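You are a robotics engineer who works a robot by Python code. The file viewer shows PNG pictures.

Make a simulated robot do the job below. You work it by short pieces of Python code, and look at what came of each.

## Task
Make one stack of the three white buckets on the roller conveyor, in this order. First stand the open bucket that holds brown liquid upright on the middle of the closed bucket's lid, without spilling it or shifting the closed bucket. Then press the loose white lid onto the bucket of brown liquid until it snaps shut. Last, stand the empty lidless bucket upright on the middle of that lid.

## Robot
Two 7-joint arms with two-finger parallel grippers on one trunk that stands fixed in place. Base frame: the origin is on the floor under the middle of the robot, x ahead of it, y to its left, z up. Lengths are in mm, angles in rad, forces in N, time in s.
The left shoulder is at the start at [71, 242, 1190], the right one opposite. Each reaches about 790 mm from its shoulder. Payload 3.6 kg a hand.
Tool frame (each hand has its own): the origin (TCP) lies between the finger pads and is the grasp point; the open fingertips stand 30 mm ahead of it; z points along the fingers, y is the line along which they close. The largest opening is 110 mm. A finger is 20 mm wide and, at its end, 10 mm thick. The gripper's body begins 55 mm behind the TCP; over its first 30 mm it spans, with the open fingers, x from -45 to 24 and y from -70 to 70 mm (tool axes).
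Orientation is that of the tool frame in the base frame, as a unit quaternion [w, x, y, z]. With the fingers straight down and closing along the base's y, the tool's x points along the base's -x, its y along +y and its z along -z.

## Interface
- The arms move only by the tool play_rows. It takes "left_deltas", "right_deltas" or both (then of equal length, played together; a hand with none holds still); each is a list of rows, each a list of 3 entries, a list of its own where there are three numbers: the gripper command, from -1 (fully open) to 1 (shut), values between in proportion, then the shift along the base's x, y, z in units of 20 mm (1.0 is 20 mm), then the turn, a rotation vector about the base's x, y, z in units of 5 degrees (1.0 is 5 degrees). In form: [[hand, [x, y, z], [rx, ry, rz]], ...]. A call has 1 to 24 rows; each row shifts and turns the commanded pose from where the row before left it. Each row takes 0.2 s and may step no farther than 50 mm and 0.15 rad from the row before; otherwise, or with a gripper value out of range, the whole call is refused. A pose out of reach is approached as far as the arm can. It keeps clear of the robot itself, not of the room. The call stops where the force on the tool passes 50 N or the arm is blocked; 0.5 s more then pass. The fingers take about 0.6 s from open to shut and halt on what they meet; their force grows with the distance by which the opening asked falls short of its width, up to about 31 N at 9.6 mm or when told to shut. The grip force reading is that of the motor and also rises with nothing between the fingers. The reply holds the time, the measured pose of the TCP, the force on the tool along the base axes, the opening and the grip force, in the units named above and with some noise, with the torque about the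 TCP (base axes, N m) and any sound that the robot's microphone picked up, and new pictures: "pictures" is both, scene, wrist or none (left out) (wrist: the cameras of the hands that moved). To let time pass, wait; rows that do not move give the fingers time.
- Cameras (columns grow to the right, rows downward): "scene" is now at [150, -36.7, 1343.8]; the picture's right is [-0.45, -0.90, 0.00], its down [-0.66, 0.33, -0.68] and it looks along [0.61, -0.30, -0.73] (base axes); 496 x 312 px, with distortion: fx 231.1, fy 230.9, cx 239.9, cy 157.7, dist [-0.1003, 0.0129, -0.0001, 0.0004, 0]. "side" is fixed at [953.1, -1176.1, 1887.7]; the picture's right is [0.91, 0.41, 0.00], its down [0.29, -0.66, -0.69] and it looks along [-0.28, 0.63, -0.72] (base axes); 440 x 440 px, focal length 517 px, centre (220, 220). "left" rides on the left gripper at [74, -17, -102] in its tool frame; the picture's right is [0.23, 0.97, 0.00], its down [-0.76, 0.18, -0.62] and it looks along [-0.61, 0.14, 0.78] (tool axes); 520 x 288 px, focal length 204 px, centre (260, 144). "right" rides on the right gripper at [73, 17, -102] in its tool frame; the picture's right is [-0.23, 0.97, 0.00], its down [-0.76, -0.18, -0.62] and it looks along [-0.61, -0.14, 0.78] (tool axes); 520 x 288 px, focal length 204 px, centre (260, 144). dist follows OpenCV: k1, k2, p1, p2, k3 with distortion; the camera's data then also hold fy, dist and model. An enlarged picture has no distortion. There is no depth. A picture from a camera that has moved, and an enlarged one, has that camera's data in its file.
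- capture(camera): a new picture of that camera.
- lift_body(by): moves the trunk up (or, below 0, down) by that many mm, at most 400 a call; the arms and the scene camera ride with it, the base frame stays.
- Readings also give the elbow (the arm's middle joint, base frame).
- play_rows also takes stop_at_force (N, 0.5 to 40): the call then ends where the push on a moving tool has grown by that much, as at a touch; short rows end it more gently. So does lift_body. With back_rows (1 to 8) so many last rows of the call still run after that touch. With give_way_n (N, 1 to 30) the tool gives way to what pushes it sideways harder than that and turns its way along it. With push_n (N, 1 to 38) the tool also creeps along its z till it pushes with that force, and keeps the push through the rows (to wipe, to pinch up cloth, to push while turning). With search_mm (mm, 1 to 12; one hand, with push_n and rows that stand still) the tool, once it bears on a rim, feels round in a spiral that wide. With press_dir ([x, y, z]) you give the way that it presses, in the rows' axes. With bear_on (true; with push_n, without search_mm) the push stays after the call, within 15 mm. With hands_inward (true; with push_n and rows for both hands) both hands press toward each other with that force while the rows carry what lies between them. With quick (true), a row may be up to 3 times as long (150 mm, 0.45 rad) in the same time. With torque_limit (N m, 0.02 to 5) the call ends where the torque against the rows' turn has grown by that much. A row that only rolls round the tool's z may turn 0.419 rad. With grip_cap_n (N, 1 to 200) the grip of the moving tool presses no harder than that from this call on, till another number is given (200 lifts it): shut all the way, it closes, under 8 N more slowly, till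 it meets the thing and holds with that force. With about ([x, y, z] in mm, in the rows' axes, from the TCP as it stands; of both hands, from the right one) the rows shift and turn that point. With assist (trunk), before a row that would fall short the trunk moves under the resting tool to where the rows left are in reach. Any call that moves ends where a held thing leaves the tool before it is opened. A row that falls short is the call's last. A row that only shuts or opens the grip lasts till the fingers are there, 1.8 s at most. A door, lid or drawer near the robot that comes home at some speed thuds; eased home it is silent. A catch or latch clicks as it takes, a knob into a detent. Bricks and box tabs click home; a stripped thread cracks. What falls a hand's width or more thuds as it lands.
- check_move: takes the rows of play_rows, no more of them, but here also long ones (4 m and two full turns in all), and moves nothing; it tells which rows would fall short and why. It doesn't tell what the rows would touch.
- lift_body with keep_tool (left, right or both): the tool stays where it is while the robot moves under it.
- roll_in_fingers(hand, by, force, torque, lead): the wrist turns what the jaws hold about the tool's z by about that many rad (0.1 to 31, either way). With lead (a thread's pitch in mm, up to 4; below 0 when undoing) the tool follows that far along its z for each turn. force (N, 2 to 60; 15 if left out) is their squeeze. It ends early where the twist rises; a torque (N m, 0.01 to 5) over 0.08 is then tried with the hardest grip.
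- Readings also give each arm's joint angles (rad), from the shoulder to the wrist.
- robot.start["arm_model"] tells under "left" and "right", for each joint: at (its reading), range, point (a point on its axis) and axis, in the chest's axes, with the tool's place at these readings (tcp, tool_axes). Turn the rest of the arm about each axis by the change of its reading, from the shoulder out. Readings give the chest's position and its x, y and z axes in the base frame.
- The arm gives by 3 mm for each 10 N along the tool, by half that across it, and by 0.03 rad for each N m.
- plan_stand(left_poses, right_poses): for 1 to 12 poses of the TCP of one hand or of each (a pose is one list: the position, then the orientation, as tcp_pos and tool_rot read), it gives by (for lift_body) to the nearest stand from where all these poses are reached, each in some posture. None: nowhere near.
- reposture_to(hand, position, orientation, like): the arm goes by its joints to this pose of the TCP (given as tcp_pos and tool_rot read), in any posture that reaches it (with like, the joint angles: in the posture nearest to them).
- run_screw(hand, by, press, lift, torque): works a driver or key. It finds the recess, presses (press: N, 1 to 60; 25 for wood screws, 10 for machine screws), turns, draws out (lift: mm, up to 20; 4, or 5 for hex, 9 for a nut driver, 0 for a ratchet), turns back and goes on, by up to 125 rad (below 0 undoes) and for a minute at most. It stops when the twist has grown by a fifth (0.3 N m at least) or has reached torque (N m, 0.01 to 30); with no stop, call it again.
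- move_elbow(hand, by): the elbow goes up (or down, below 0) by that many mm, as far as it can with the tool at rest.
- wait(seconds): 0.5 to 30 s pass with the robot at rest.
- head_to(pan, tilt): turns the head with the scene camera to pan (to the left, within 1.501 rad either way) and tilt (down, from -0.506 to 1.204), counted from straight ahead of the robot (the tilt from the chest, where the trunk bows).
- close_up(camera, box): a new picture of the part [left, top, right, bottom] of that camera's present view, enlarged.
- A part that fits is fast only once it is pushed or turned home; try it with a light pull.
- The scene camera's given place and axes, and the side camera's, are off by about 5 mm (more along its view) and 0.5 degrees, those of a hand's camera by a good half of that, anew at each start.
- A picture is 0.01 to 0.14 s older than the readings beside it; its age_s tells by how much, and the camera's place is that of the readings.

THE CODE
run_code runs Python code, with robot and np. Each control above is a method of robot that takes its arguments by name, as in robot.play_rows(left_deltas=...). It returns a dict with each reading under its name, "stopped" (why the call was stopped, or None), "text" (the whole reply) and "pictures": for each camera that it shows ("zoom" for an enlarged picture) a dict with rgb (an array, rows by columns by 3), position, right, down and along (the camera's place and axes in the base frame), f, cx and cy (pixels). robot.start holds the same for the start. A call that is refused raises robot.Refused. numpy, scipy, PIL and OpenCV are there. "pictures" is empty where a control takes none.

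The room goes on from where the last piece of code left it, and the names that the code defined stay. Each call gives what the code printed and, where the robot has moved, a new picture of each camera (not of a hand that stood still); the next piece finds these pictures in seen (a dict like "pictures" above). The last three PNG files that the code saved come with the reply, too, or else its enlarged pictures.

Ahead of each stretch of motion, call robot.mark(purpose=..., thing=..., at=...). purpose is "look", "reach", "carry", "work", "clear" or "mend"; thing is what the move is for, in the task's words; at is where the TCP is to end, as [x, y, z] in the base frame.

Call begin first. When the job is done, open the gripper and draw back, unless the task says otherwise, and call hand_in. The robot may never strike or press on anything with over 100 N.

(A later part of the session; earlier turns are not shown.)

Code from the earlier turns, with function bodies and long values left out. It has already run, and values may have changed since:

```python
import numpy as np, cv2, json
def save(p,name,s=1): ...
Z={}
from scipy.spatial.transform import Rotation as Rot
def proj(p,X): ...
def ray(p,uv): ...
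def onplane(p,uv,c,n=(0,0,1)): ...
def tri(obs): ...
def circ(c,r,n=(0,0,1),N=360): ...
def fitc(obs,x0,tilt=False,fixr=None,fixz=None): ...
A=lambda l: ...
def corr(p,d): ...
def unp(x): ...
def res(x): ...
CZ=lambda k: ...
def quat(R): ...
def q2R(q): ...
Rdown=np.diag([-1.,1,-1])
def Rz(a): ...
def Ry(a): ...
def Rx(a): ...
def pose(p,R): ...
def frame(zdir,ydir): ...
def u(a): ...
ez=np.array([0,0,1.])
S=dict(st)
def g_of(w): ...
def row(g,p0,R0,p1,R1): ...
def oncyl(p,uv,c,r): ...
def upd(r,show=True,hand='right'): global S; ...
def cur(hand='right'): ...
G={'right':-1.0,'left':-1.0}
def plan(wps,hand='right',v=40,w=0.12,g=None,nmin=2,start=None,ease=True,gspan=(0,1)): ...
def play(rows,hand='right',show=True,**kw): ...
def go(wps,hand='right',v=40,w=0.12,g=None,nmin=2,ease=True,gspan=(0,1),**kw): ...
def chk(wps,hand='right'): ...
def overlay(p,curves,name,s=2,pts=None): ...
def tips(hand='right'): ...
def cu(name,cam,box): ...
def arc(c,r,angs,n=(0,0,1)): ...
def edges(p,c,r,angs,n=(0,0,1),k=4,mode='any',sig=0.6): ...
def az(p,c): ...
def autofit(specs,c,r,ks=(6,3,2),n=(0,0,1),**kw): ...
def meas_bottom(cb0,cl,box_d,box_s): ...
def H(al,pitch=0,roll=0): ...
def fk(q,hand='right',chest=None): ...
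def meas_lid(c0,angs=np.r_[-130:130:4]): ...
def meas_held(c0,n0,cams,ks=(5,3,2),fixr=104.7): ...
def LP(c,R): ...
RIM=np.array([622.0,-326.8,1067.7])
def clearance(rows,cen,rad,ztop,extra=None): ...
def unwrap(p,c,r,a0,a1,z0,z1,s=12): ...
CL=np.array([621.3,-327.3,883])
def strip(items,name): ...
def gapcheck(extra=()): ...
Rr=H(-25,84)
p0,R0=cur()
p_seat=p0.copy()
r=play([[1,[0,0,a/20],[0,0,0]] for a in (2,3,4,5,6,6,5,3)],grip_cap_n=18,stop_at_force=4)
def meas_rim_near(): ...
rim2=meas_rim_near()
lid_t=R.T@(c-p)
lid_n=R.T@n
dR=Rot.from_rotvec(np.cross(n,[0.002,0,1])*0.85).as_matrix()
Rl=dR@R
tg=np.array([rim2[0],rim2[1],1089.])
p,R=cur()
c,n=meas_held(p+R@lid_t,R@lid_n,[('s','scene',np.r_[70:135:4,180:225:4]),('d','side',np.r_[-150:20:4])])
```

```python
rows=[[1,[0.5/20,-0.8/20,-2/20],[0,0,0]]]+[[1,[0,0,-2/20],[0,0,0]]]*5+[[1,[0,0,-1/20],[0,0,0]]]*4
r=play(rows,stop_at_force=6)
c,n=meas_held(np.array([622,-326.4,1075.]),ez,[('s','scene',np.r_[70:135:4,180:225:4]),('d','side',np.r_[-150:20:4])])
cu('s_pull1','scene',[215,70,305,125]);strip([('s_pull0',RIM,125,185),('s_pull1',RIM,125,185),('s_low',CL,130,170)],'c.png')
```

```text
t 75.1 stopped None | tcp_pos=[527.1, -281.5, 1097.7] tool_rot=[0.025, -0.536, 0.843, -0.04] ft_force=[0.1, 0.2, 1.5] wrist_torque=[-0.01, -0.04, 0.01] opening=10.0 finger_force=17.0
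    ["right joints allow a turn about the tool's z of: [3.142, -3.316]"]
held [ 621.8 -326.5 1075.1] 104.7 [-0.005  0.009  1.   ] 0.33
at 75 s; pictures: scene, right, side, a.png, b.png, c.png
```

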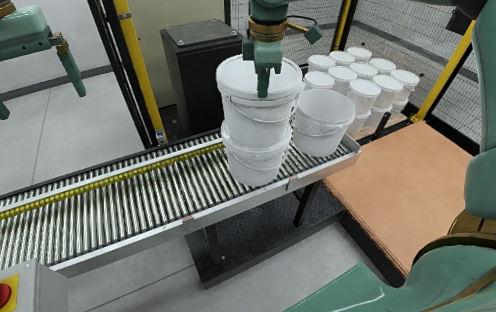

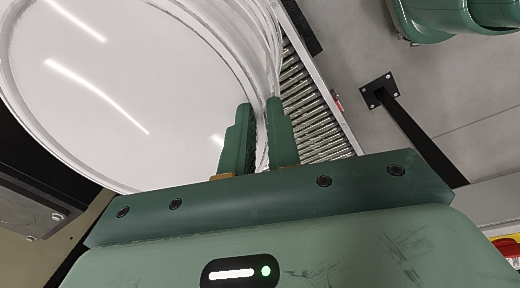

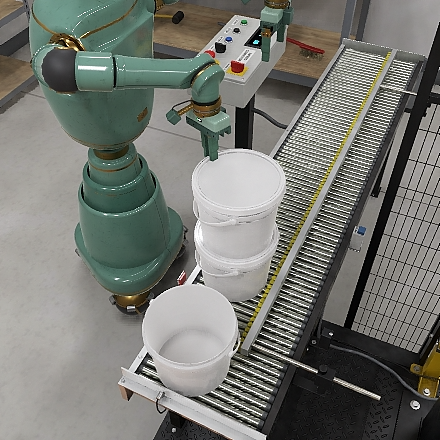

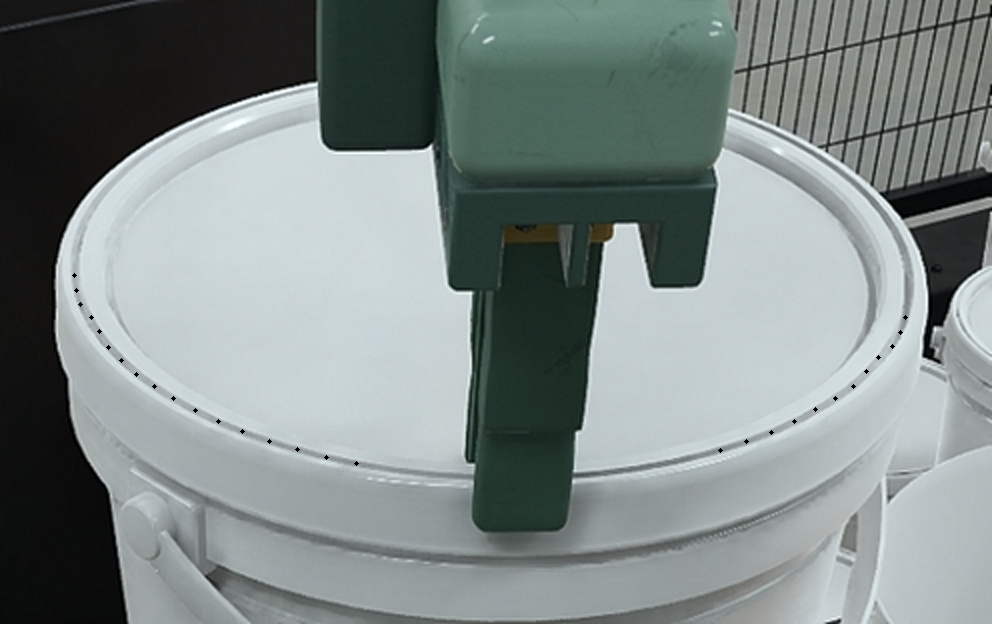

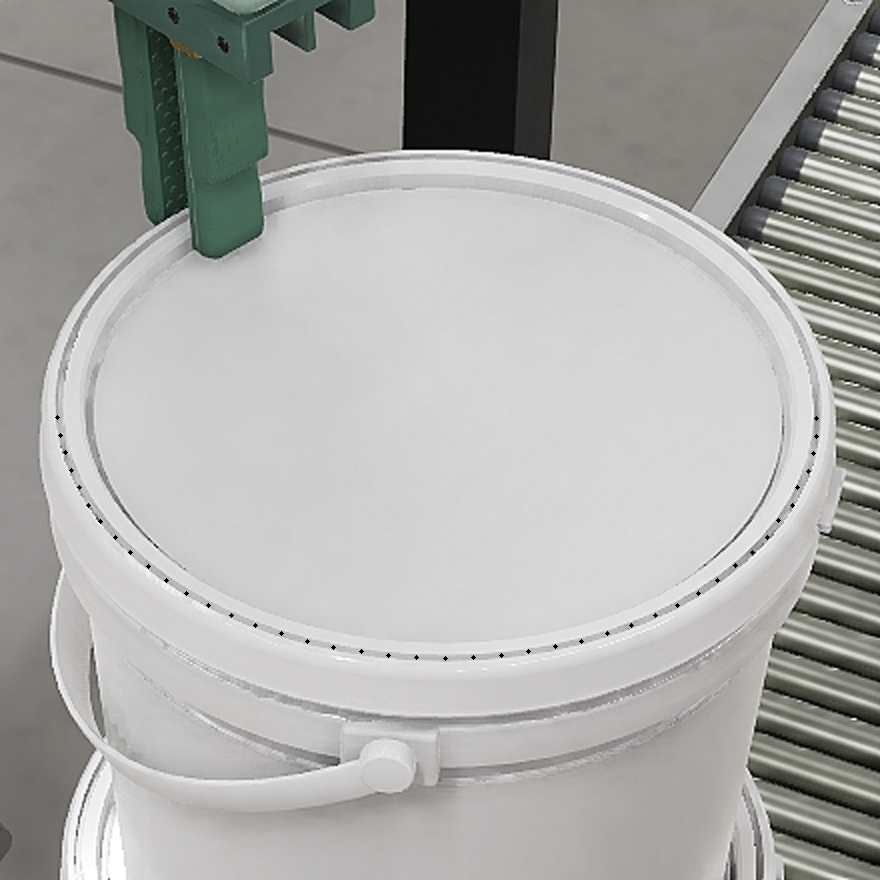

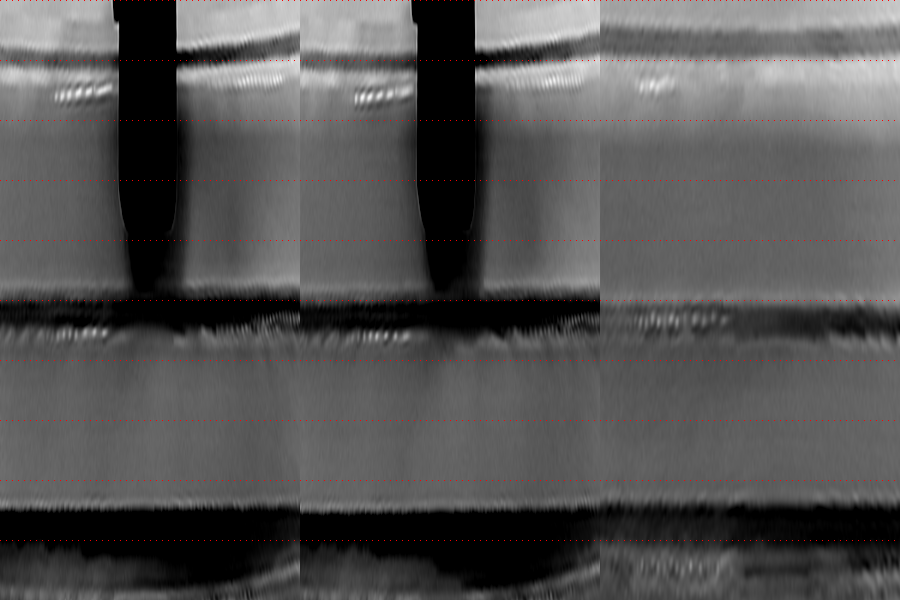

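```python
LC=np.array([621.8,-326.4,0])
Rq=H(-25,84)
pq=LC-22*u(134)-30*Rq[:,2];pq[2]=1099
p0,R0=cur()
robot.mark(purpose='work',thing='loose white lid',at=[float(v) for v in pq])
play([[g_of(20),[0,0,0],[0,0,0]]],grip_cap_n=200)
wps=[(p0+[0,0,14],R0),([(p0[0]+pq[0])/2,(p0[1]+pq[1])/2,1122],Rq),(pq+[0,0,12],Rq),(pq+[0,0,3],Rq)]
rows=plan(wps,v=22,g=1,gspan=(0.45,0.9));t_=robot.check_move(right_deltas=rows)['text'];print(t_)
if 'every row' in t_:
    r=play(rows)
    r=play([[1,[0,0,0],[0,0,0]]]*3,push_n=6,press_dir=[0,0,-1])
    r=play([[1,[0.15/20,-0.3/20,0],[0,0,0]]]*4+[[1,[0,0,0],[0,0,0]]]*4,push_n=38,press_dir=[0,0,-1]);print(r.get('right_mean force'),r['right_joint angles'])
    gapcheck()
```

```text
t 76.2 stopped None | tcp_pos=[527.2, -281.8, 1097.2] tool_rot=[0.027, -0.534, 0.844, -0.04] ft_force=[0.7, 0.1, 0.4] wrist_torque=[-0.04, -0.02, -0.01] opening=20.3 finger_force=0.0
    ["right joints allow a turn about the tool's z of: [3.142, -3.316]"]
every row is in reach
t 78.3 stopped None | tcp_pos=[635.0, -340.5, 1102.1] tool_rot=[0.028, -0.536, 0.842, -0.042] ft_force=[0.2, -0.1, 0.1] wrist_torque=[-0.02, 0.01, 0.02] opening=0.4 finger_force=23.7
    ["right joints allow a turn about the tool's z of: [3.142, -2.793]"]
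t 79.0 stopped None | tcp_pos=[632.7, -339.7, 1099.4] tool_rot=[0.029, -0.537, 0.842, -0.043] ft_force=[1.1, -1.5, 6.9] wrist_torque=[-0.07, 0.03, 0.01] opening=0.4 finger_force=24.6
    ["right joints allow a turn about the tool's z of: [3.142, -2.793]"]
t 80.8 stopped None | tcp_pos=[632.6, -340.0, 1098.3] tool_rot=[0.034, -0.536, 0.842, -0.045] ft_force=[2.4, -2.3, 37.1] wrist_torque=[-0.09, 0.18, -0.01] opening=0.4 finger_force=24.4
    ["right joints allow a turn about the tool's z of: [3.316, -2.618]"]
[2.45, -2.7, 37.54] [-1.096, 2.546, 1.197, 0.949, 2.4, -1.813, -0.258]
at 81 s; pictures: scene, right, left, side, a.png, b.png
```

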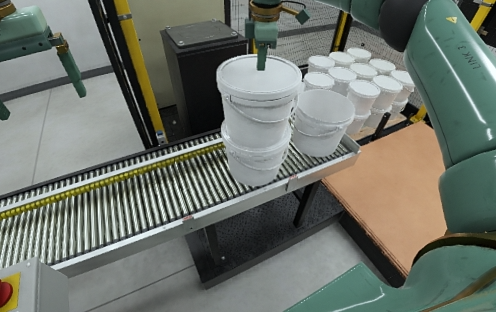

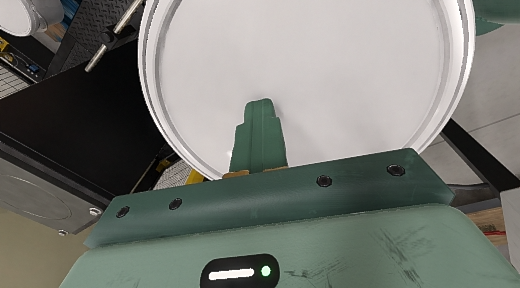

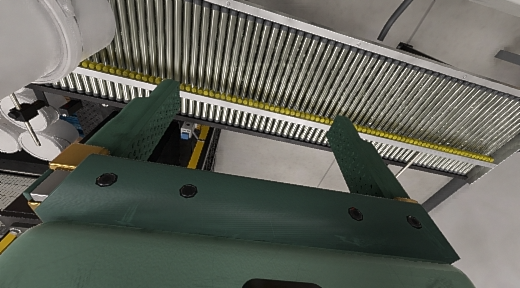

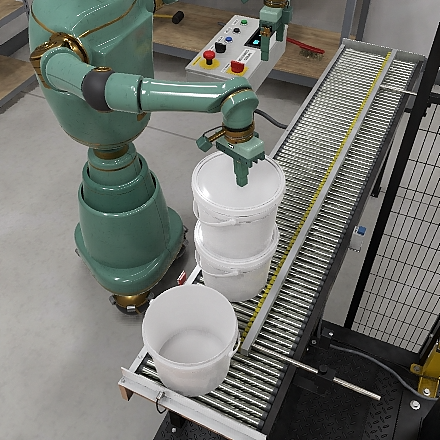

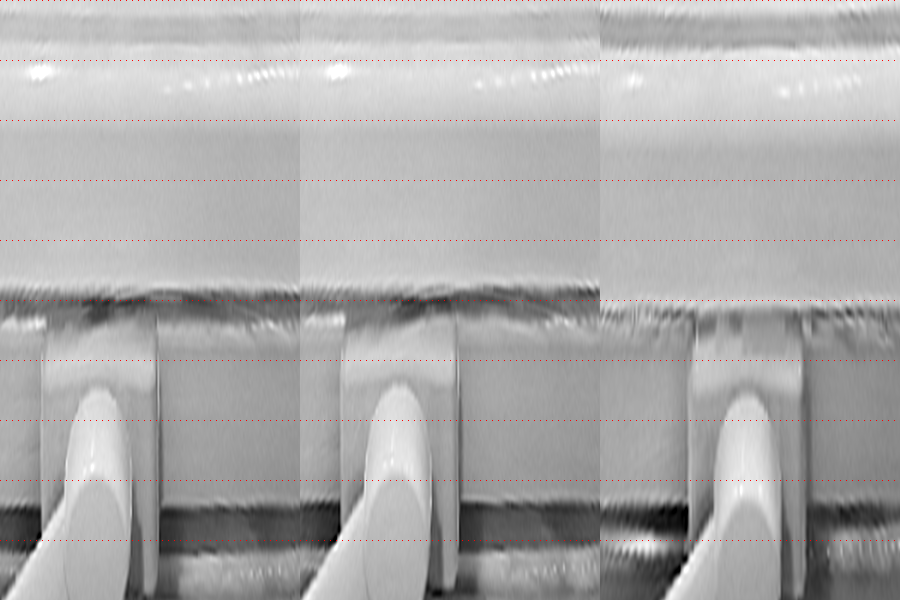

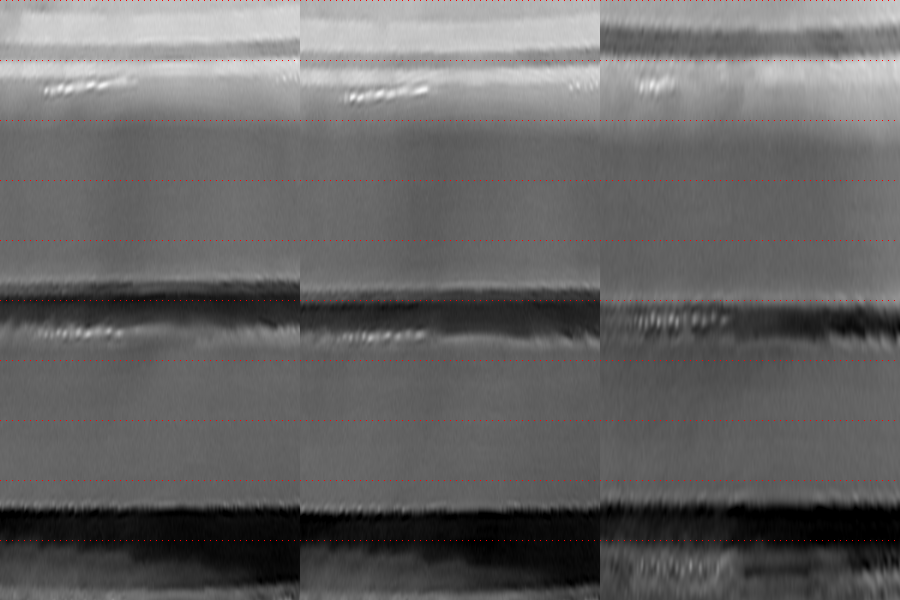

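```python
RL=Rz(-46)@Ry(-48)@Rdown
cl_=LC+62*u(134);cl_[2]=1068
pl=cl_-RL@np.array([10,0,30.]);print(pl,cur('left')[0])
wps=[([545,-110,1165],Rz(-30)@Ry(-36)@Rdown),(pl+[-6,14,38],RL),(pl+[0,0,10],RL)]
rows=plan(wps,'left',v=40,g=1);t_=robot.check_move(left_deltas=rows)['text'];print(len(rows),t_,chk(wps+[(pl-[0,0,18],RL)],'left'))
if 'every row' in t_:
    robot.mark(purpose='reach',thing='loose white lid',at=[float(v) for v in pl])
    play([[1,[0.4/20,-0.5/20,0],[0,0,0]]],push_n=36,press_dir=[0,0,-1],bear_on=True)
    r=play(rows,'left');print(r['left_joint angles'],r['right_ft_force'],r['chest position'])
    cu('s_x','scene',[190,20,320,125]);save(Z['s_x'],'a.png',2)
    cu('d_x','side',[175,110,305,240]);save(Z['d_x'],'b.png',2)
```

```text
[ 567.892 -270.577 1095.505] [ 536.   115.9 1189.5]
14 left hand would fall short: row 14 (row 14: joint 2 at its end (1 is at the shoulder); short by 5.0 mm and 0.0 rad; the last pose is in reach with the trunk moved by -50.0 mm; with assist the robot looks for a place from which the rows are in reach) left hand would fall short: row 4 (row 4: joint 2 at its end (1 is at the shoulder); short by 8.0 mm and 0.0 rad; the last pose is in reach with the trunk moved by -50.0 mm; with assist the robot looks for a place from which the rows are in reach)
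at 81 s; pictures: scene, side
```

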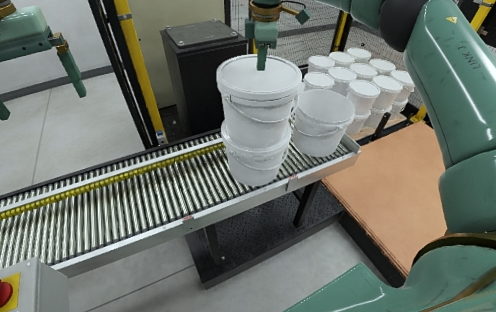

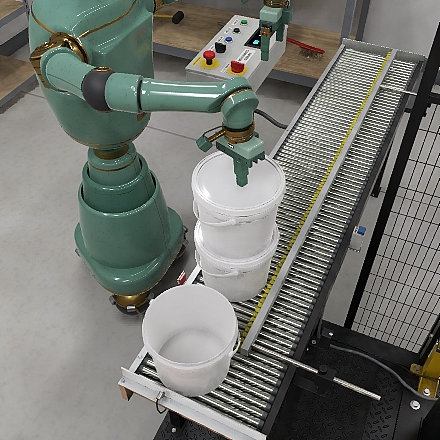

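```python
for ang,rr,azm,sl in [(125,65,-60,48),(120,65,-65,48),(120,70,-60,45),(120,70,-70,50),(125,70,-60,52),(115,70,-65,52)]:
    RL=Rz(azm)@Ry(-sl)@Rdown
    cl_=LC+rr*u(ang);cl_[2]=1068
    pl=cl_-RL@np.array([10,0,30.]);w=pl-190*RL[:,2]
    wps=[([550,-110,1165],Rz(azm*.65)@Ry(-36)@Rdown),(pl+[-4,14,38],RL),(pl+[0,0,10],RL)]
    rows=plan(wps,'left',v=40,g=1)
    print(ang,rr,azm,sl,w.round(),round(np.linalg.norm(w-[70,242,1191])),robot.check_move(left_deltas=rows+[[1,[0.1,-0.2,-0.5],[0,0,0]]]*3)['text'])
```

```text
125 65 -60 48 [ 506. -137. 1223.] 579 left hand would fall short: row 16, 17 (row 16: joint 2 at its end (1 is at the shoulder); short by 4.0 mm and 0.0 rad; the last pose is in reach with the trunk moved by -50.0 mm; with assist the robot looks for a place from which the rows are in reach)
120 65 -65 48 [ 523. -128. 1223.] 586 left hand would fall short: row 17, 18 (row 17: joint 2 at its end (1 is at the shoulder); short by 9.0 mm and 0.0 rad; the last pose is in reach with the trunk moved by -50.0 mm; with assist the robot looks for a place from which the rows are in reach)
120 70 -60 45 [ 513. -137. 1231.] 584 left hand would fall short: row 16, 17 (row 16: joint 2 at its end (1 is at the shoulder); short by 12.0 mm and 0.0 rad; the last pose is in reach with the trunk moved by -100.0 mm; with assist the robot looks for a place from which the rows are in reach)
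120 70 -70 50 [ 531. -113. 1217.] 583 left hand would fall short: row 19 (row 19: joint 2 at its end (1 is at the shoulder); short by 7.0 mm and 0.0 rad; the last pose is in reach with the trunk moved by -50.0 mm; with assist the robot looks for a place from which the rows are in reach)
125 70 -60 52 [ 498. -124. 1211.] 564 every row is in reach
115 70 -65 52 [ 522. -111. 1211.] 574 every row is in reach
at 81 s; pictures: scene, side
```

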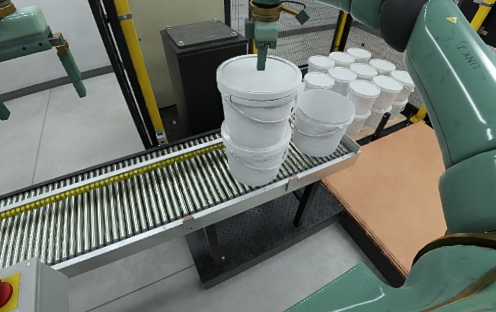

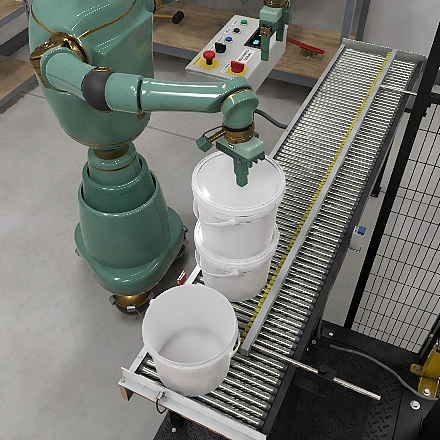

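```python
RL=Rz(-60)@Ry(-52)@Rdown
cl_=LC+70*u(125);cl_[2]=1068
pl=cl_-RL@np.array([10,0,30.]);print(pl)
wps=[([550,-110,1165],Rz(-39)@Ry(-36)@Rdown),(pl+[-4,14,38],RL),(pl+[0,0,10],RL)]
rows=plan(wps,'left',v=40,g=1)
robot.mark(purpose='reach',thing='loose white lid',at=[float(v) for v in pl])
play([[1,[0.4/20,-0.5/20,0],[0,0,0]]],push_n=36,press_dir=[0,0,-1],bear_on=True)
r=play(rows,'left');print(r['left_joint angles'],r['right_ft_force'],r['chest position'])
cu('s_x','scene',[190,20,320,125]);save(Z['s_x'],'a.png',2)
cu('d_x','side',[175,110,305,240]);save(Z['d_x'],'b.png',2)
```

```text
[ 572.908 -253.918 1094.35 ]
t 81.2 stopped None | tcp_pos=[632.6, -340.0, 1098.3] tool_rot=[0.034, -0.536, 0.842, -0.045] ft_force=[1.8, -2.5, 36.9] wrist_torque=[-0.05, 0.18, 0.0] opening=0.4 finger_force=23.8
    ["right joints allow a turn about the tool's z of: [3.316, -2.618]"]
t 85.3 stopped None | tcp_pos=[575.4, -255.8, 1103.2] tool_rot=[0.381, 0.449, 0.778, -0.219] ft_force=[-1.0, -0.3, -0.5] wrist_torque=[0.02, -0.01, 0.02] opening=0.0 finger_force=24.0
    ["left joints allow a turn about the tool's z of: [3.316, -2.618]"]
[1.569, -0.333, -1.169, 0.866, 1.377, -1.063, 0.377] [1.3, -0.1, 35.7] [48.3, 1.2, 1193.9]
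at 85 s; pictures: scene, left, side, a.png, b.png
```

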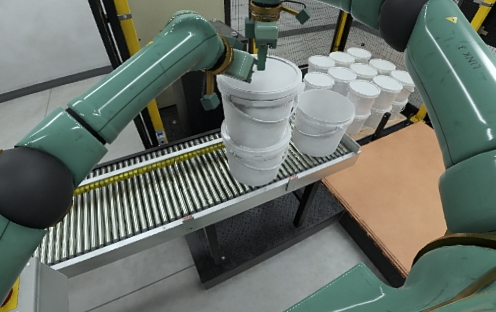

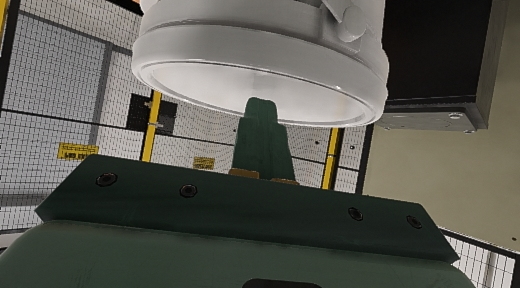

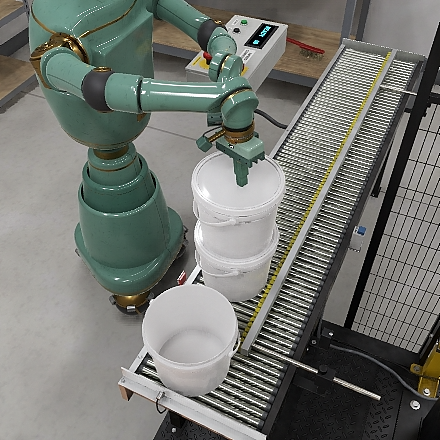

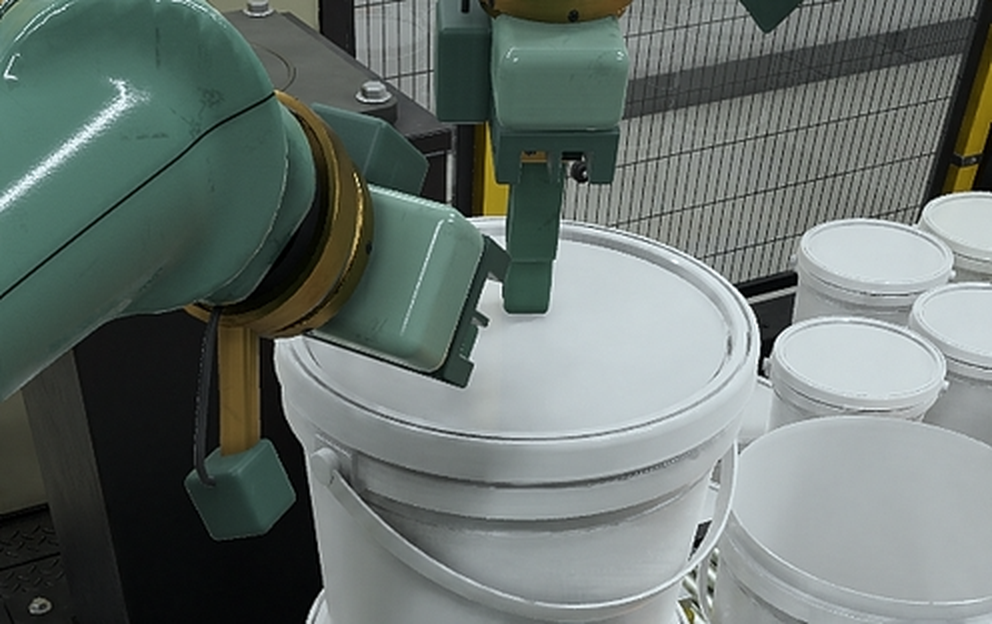

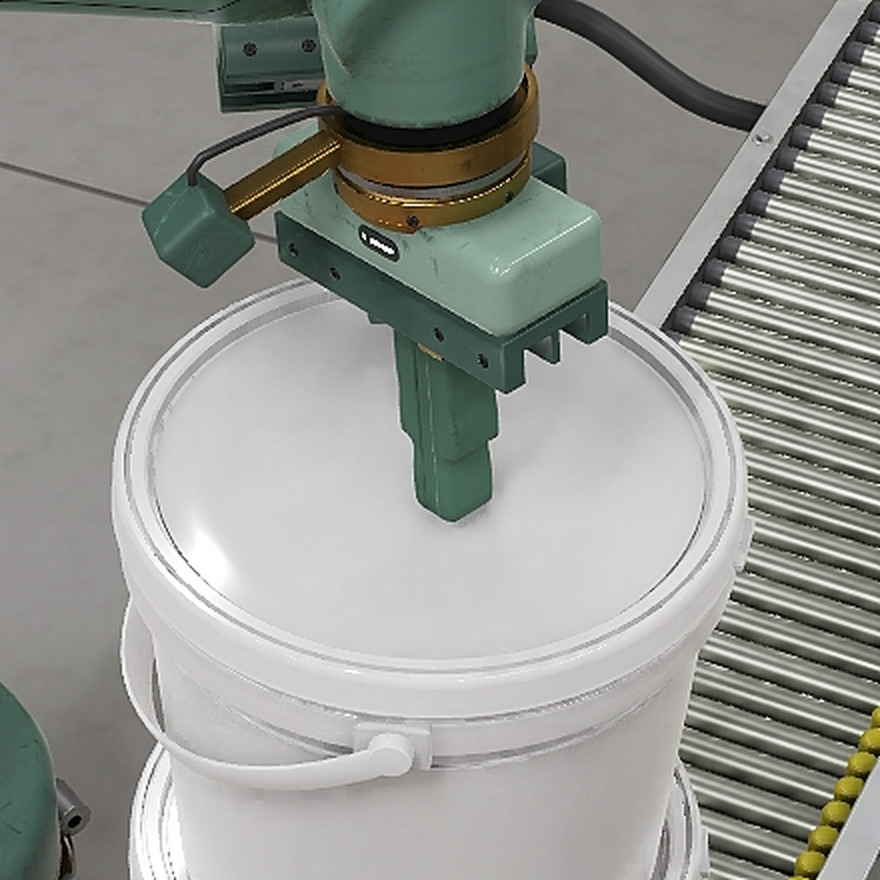

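```python
robot.mark(purpose='work',thing='loose white lid',at=[float(v) for v in pl-[0,0,2]])
r=play([[1,[0,0,-2.5/20],[0,0,0]]]*7,'left',stop_at_force=3)
cu('l_gap0','left',[130,0,400,140])
r=play([[1,[0,0,0],[0,0,0]]]*6,'left',push_n=22,press_dir=[0,0,-1])
print(r['left_mean force'],r['right_mean force'],r['right_ft_force'],r['right_tcp_pos'])
gapcheck()
cu('l_gap1','left',[130,0,400,140]);save(Z['l_gap1'],'c.png',2)
```

```text
t 87.1 stopped stopped in row 6 (left hand): the force on the tool changed by as much as was asked; the commanded pose now lies on the row's line, as far along as the tool got | tcp_pos=[575.8, -255.9, 1094.1] tool_rot=[0.381, 0.45, 0.777, -0.219] ft_force=[0.1, -0.5, 2.2] wrist_torque=[-0.04, 0.0, 0.01] opening=0.0 finger_force=24.0
    ["left joints allow a turn about the tool's z of: [3.316, -2.618]", "stopped in row 6 (left hand): the force on the tool changed by as much as was asked; the commanded pose now lies on the row's line, as far along as the tool got"]
t 88.4 stopped None | tcp_pos=[573.8, -255.5, 1092.2] tool_rot=[0.389, 0.447, 0.774, -0.224] ft_force=[-0.6, -0.5, 21.4] wrist_torque=[-0.36, -0.21, -0.02] opening=0.0 finger_force=23.9
    ["left joints allow a turn about the tool's z of: [3.316, -2.618]", 'heard: snap']
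[-0.01, 0.23, 16.11] [3.9, -1.16, 33.57] [5.6, -2.5, 34.6] [630.4, -339.5, 1098.0]
at 88 s; pictures: scene, left, side, a.png, b.png, c.png
```

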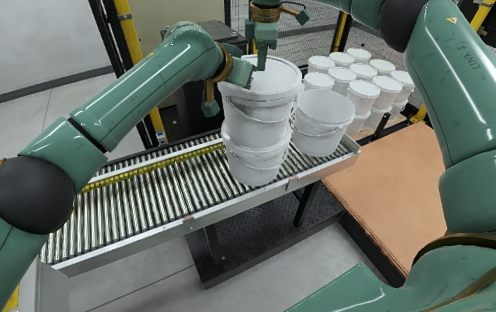

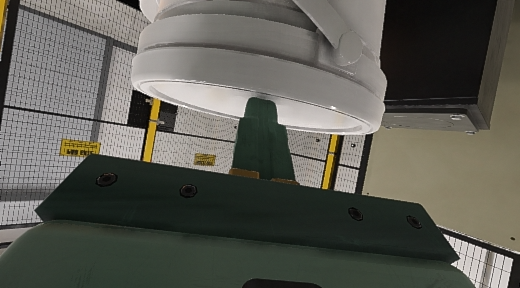

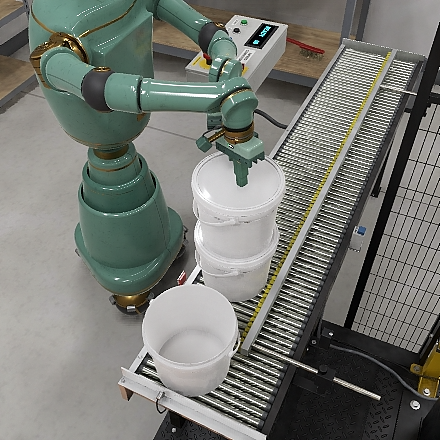

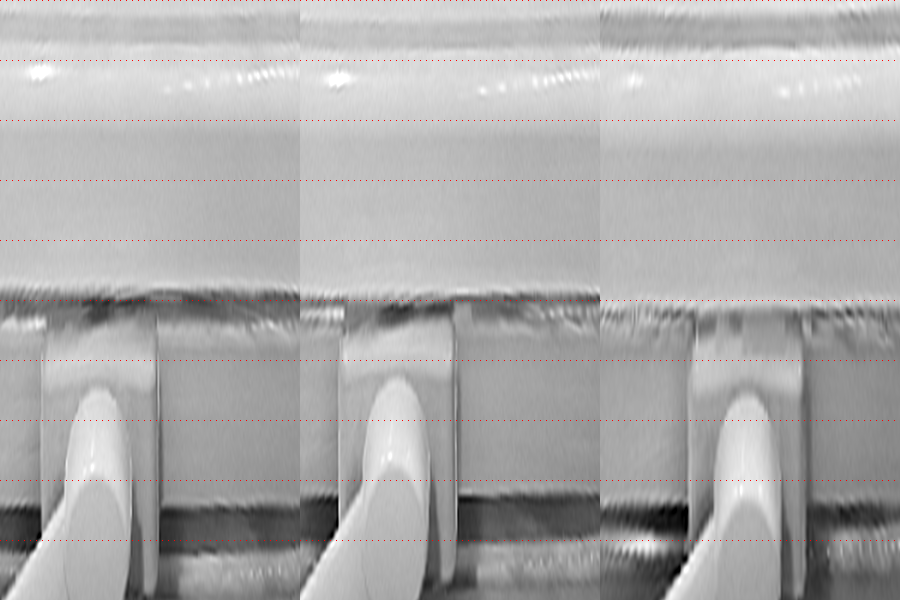

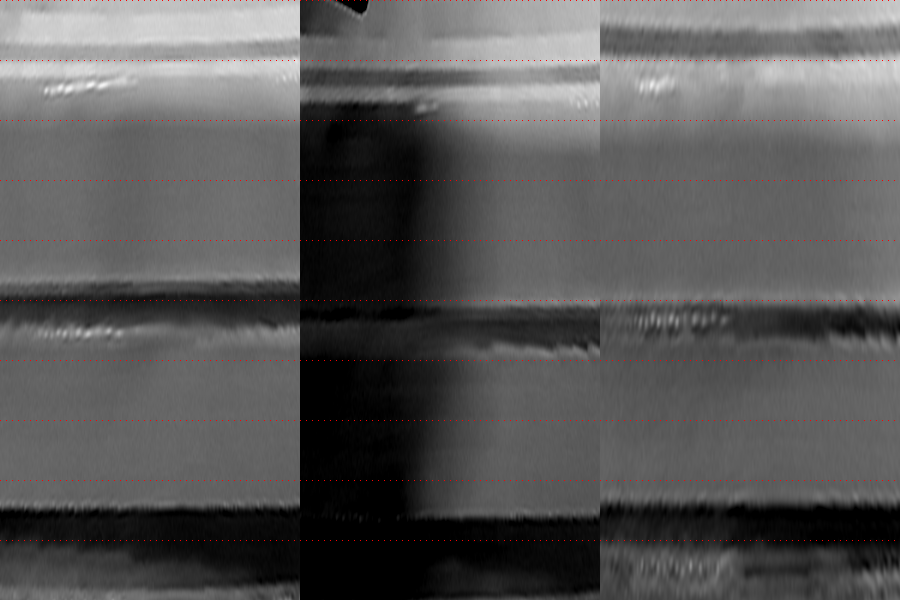

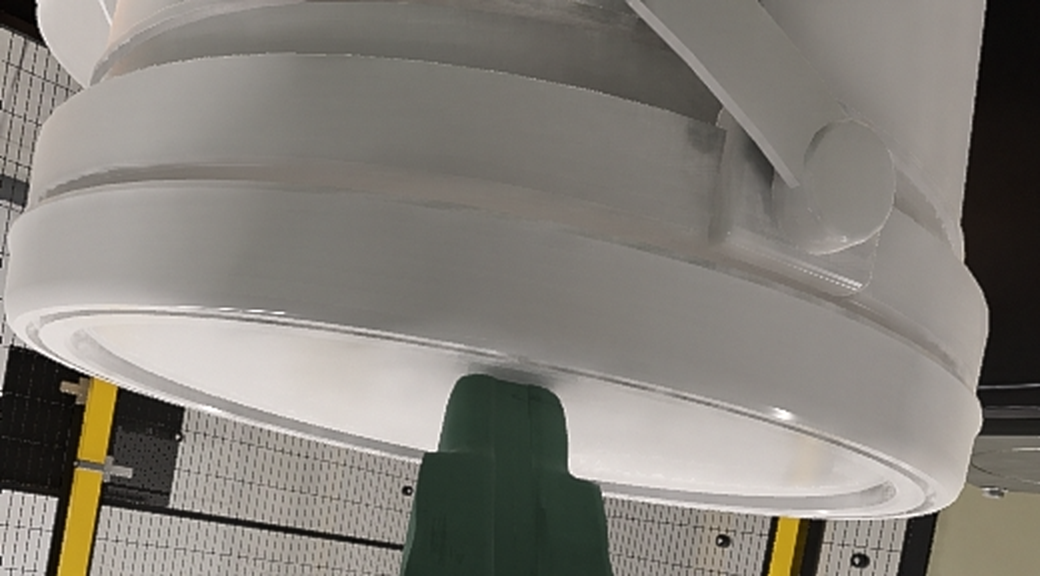

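```python
print(S['left_elbow'])
def play2(lr,rr,**kw):
    n=max(len(lr),len(rr));z=lambda rows:rows+[[rows[-1][0],[0,0,0],[0,0,0]]]*(n-len(rows))
    r=robot.play_rows(left_deltas=z(lr),right_deltas=z(rr),**kw);G['left']=lr[-1][0];G['right']=rr[-1][0]
    upd(r,True,'left');upd(r,True,'right');return r
robot.mark(purpose='clear',thing='loose white lid',at=[560.,-40.,1170.])
r=play2([[1,[0,0,a/20],[0,0,0]] for a in (4,7,10,12)],[[1,[0,0,a/20],[0,0,0]] for a in (5,9,10,9)])
p0,R0=cur()
pr_=np.array([526.6,-280.8,1097.2-1.2])
rr=plan([([(p0[0]+pr_[0])/2,(p0[1]+pr_[1])/2,1120],Rr),(pr_+[0,0,14],Rr),(pr_+[0,0,4],Rr)],v=16,g=g_of(30))
lr=plan([([560,-40,1170],Rz(-55)@Ry(-42)@Rdown)],'left',v=36)
n_=max(len(lr),len(rr));z_=lambda rows:rows+[[rows[-1][0],[0,0,0],[0,0,0]]]*(n_-len(rows))
t_=robot.check_move(left_deltas=z_(lr),right_deltas=z_(rr))['text'];print(len(lr),len(rr),t_)
if 'every row' in t_ and p0[2]>1102:
    robot.mark(purpose='reach',thing='loose white lid',at=[float(v) for v in pr_])
    r=play2(lr,rr);print(r['left_elbow'],r['right_joint angles'])
    c,n=meas_held(np.array([621.5,-326,1073.3]),ez,[('s','scene',np.r_[70:135:4,180:225:4]),('d','side',np.r_[-150:20:4])])
    cu('r_x','right',[180,20,360,170]);overlay(Z['r_x'],[],'c.png',2)
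```

```text
[356.3, 119.0, 1150.9]
t 90.4 stopped None | tcp_pos=[575.3, -254.9, 1114.0] tool_rot=[0.38, 0.45, 0.778, -0.218] ft_force=[-0.7, 0.5, -0.5] wrist_torque=[-0.04, 0.02, -0.02] opening=0.0 finger_force=24.0
    ["left joints allow a turn about the tool's z of: [3.316, -2.618]", "right joints allow a turn about the tool's z of: [3.142, -2.793]"]
t 90.4 stopped None | tcp_pos=[634.8, -341.3, 1109.2] tool_rot=[0.029, -0.537, 0.842, -0.042] ft_force=[0.0, 0.1, 0.0] wrist_torque=[0.02, -0.01, 0.02] opening=0.4 finger_force=23.8
    ["left joints allow a turn about the tool's z of: [3.316, -2.618]", "right joints allow a turn about the tool's z of: [3.142, -2.793]"]
9 11 every row is in reach
t 93.8 stopped None | tcp_pos=[560.8, -41.5, 1172.2] tool_rot=[0.319, 0.429, 0.829, -0.166] ft_force=[0.8, -0.2, -0.5] wrist_torque=[0.0, -0.03, 0.0] opening=0.0 finger_force=24.2
    ["left joints allow a turn about the tool's z of: [3.665, -2.269]", "right joints allow a turn about the tool's z of: [3.142, -3.316]"]
t 93.8 stopped None | tcp_pos=[526.5, -282.3, 1100.9] tool_rot=[0.027, -0.536, 0.843, -0.045] ft_force=[-0.2, 0.8, 0.8] wrist_torque=[0.01, -0.02, 0.01] opening=30.2 finger_force=0.1
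    ["left joints allow a turn about the tool's z of: [3.665, -2.269]", "right joints allow a turn about the tool's z of: [3.142, -3.316]"]
[377.9, 304.8, 1189.8] [-0.908, 2.328, 1.147, 1.655, 2.372, -1.782, 0.183]
held [ 621.3 -326.5 1073.4] 104.7 [0.002 0.004 1.   ] 0.34
at 94 s; pictures: scene, right, left, side, a.png, b.png, c.png
```

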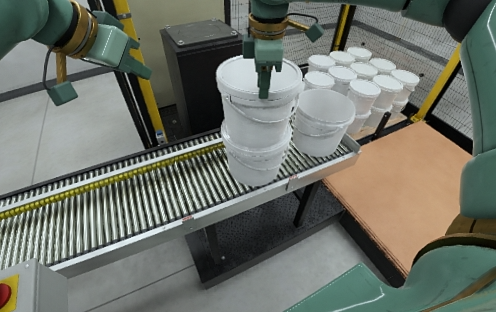

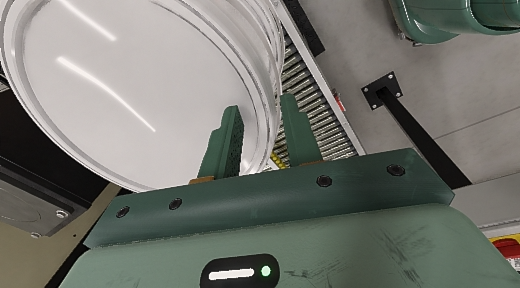

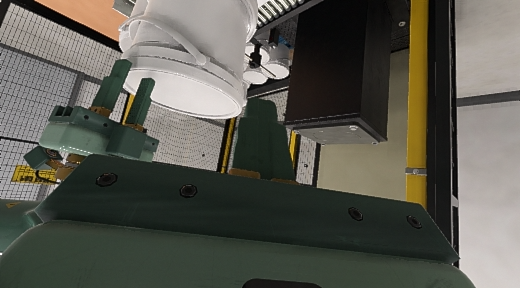

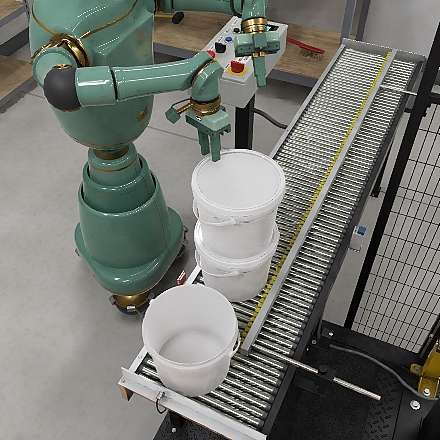

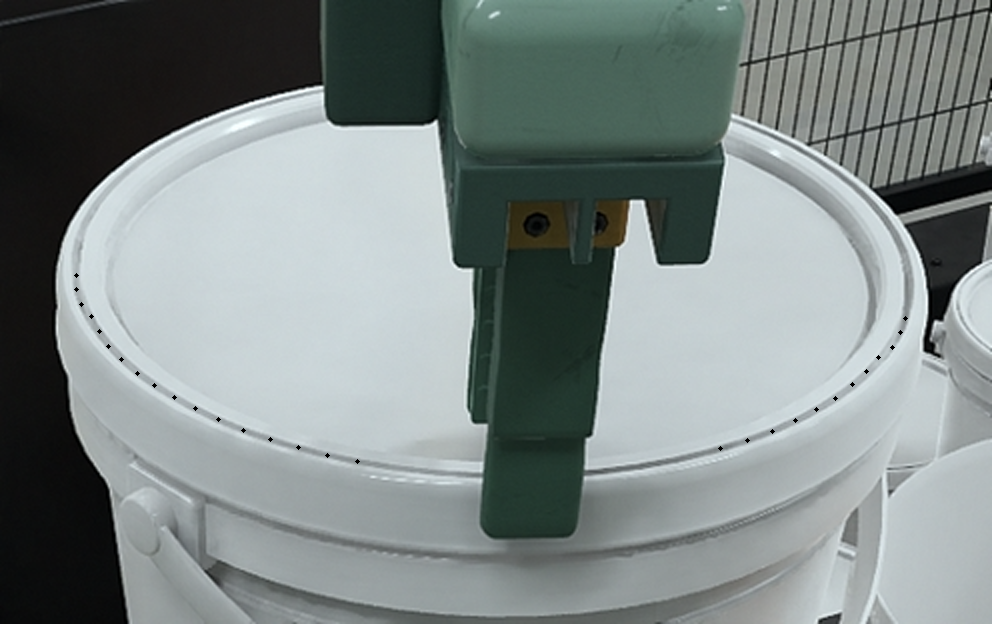

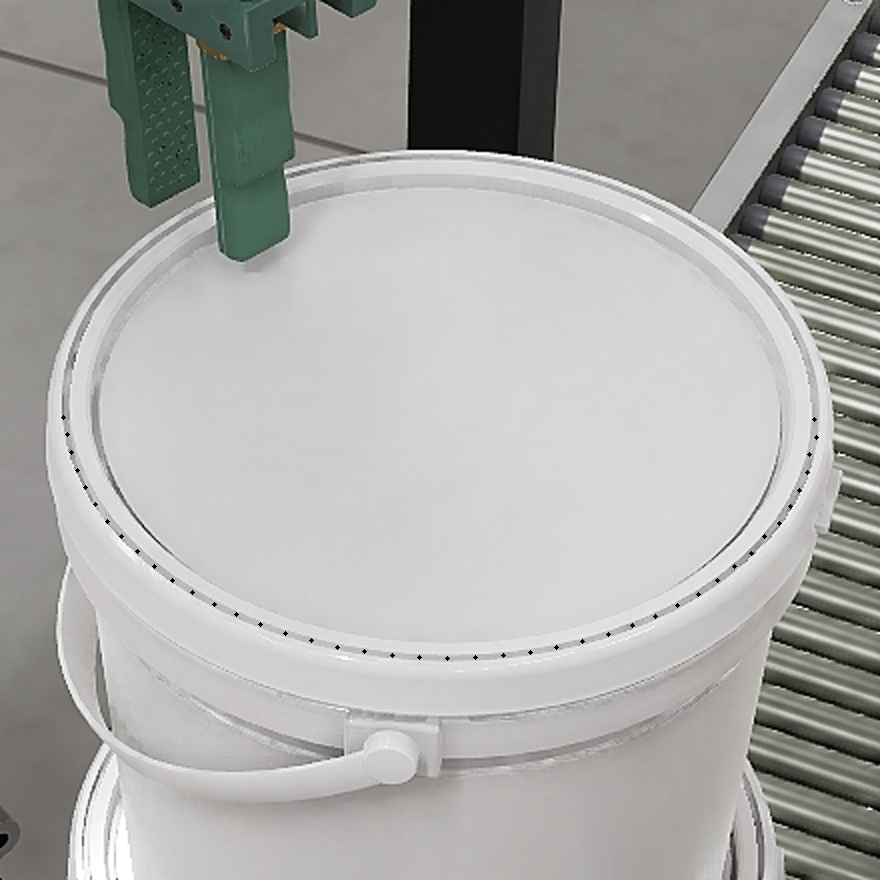

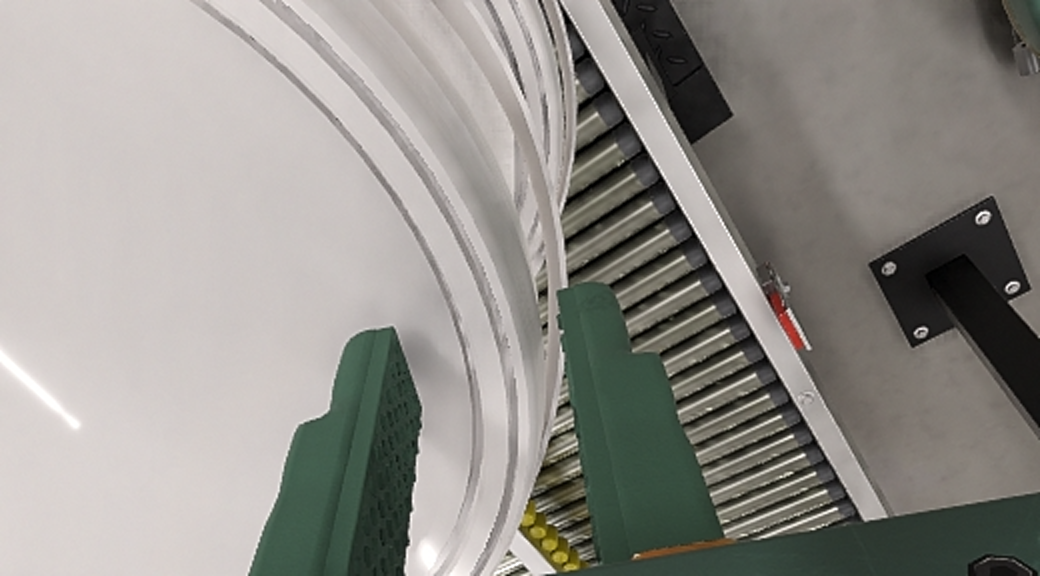

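```python
g=G['right'];d=-1.2*u(-25)
robot.mark(purpose='work',thing='loose white lid',at=[float(v) for v in pr_+[0,0,2]])
r=play([[g,[d[0]/20,d[1]/20,-2.3/20],[0,0,0]],[g,[0,0,-1.5/20],[0,0,0]],[g,[0,0,-1/20],[0,0,0]]],stop_at_force=3)
r=play([[1,[0,0,0],[0,0,0]]]*3,grip_cap_n=15);print(r['right_mean force'])
cu('s_pull0','scene',[215,70,305,125])
r=play([[1,[0,0,1/20],[0,0,0]]]*3+[[1,[0,0,0],[0,0,0]]]*3);print(r.get('right_mean force'))
cu('s_pull1','scene',[215,70,305,125]);cu('d_pull1','side',[185,140,295,260]);save(Z['d_pull1'],'b.png',2)
strip([('s_pull0',RIM,125,185),('s_pull1',RIM,125,185),('s_low',CL,130,170)],'c.png')
```

```text
t 94.6 stopped None | tcp_pos=[525.9, -280.5, 1096.6] tool_rot=[0.027, -0.536, 0.843, -0.045] ft_force=[-0.2, -0.2, 0.1] wrist_torque=[-0.01, -0.02, 0.0] opening=30.2 finger_force=0.1
    ["right joints allow a turn about the tool's z of: [3.142, -3.316]"]
t 96.4 stopped None | tcp_pos=[525.7, -280.6, 1096.6] tool_rot=[0.026, -0.536, 0.843, -0.045] ft_force=[1.2, -1.1, 1.5] wrist_torque=[0.0, -0.06, -0.02] opening=10.3 finger_force=13.2
    ["right joints allow a turn about the tool's z of: [3.142, -3.316]"]
[0.64, -0.52, 0.96]
t 97.7 stopped None | tcp_pos=[526.1, -280.8, 1098.3] tool_rot=[0.026, -0.536, 0.843, -0.042] ft_force=[0.9, -0.6, -4.8] wrist_torque=[0.03, 0.05, 0.01] opening=10.3 finger_force=13.1
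    ["right joints allow a turn about the tool's z of: [3.142, -3.316]"]
[0.78, -0.33, -5.46]
at 98 s; pictures: scene, right, side, b.png, c.png
```

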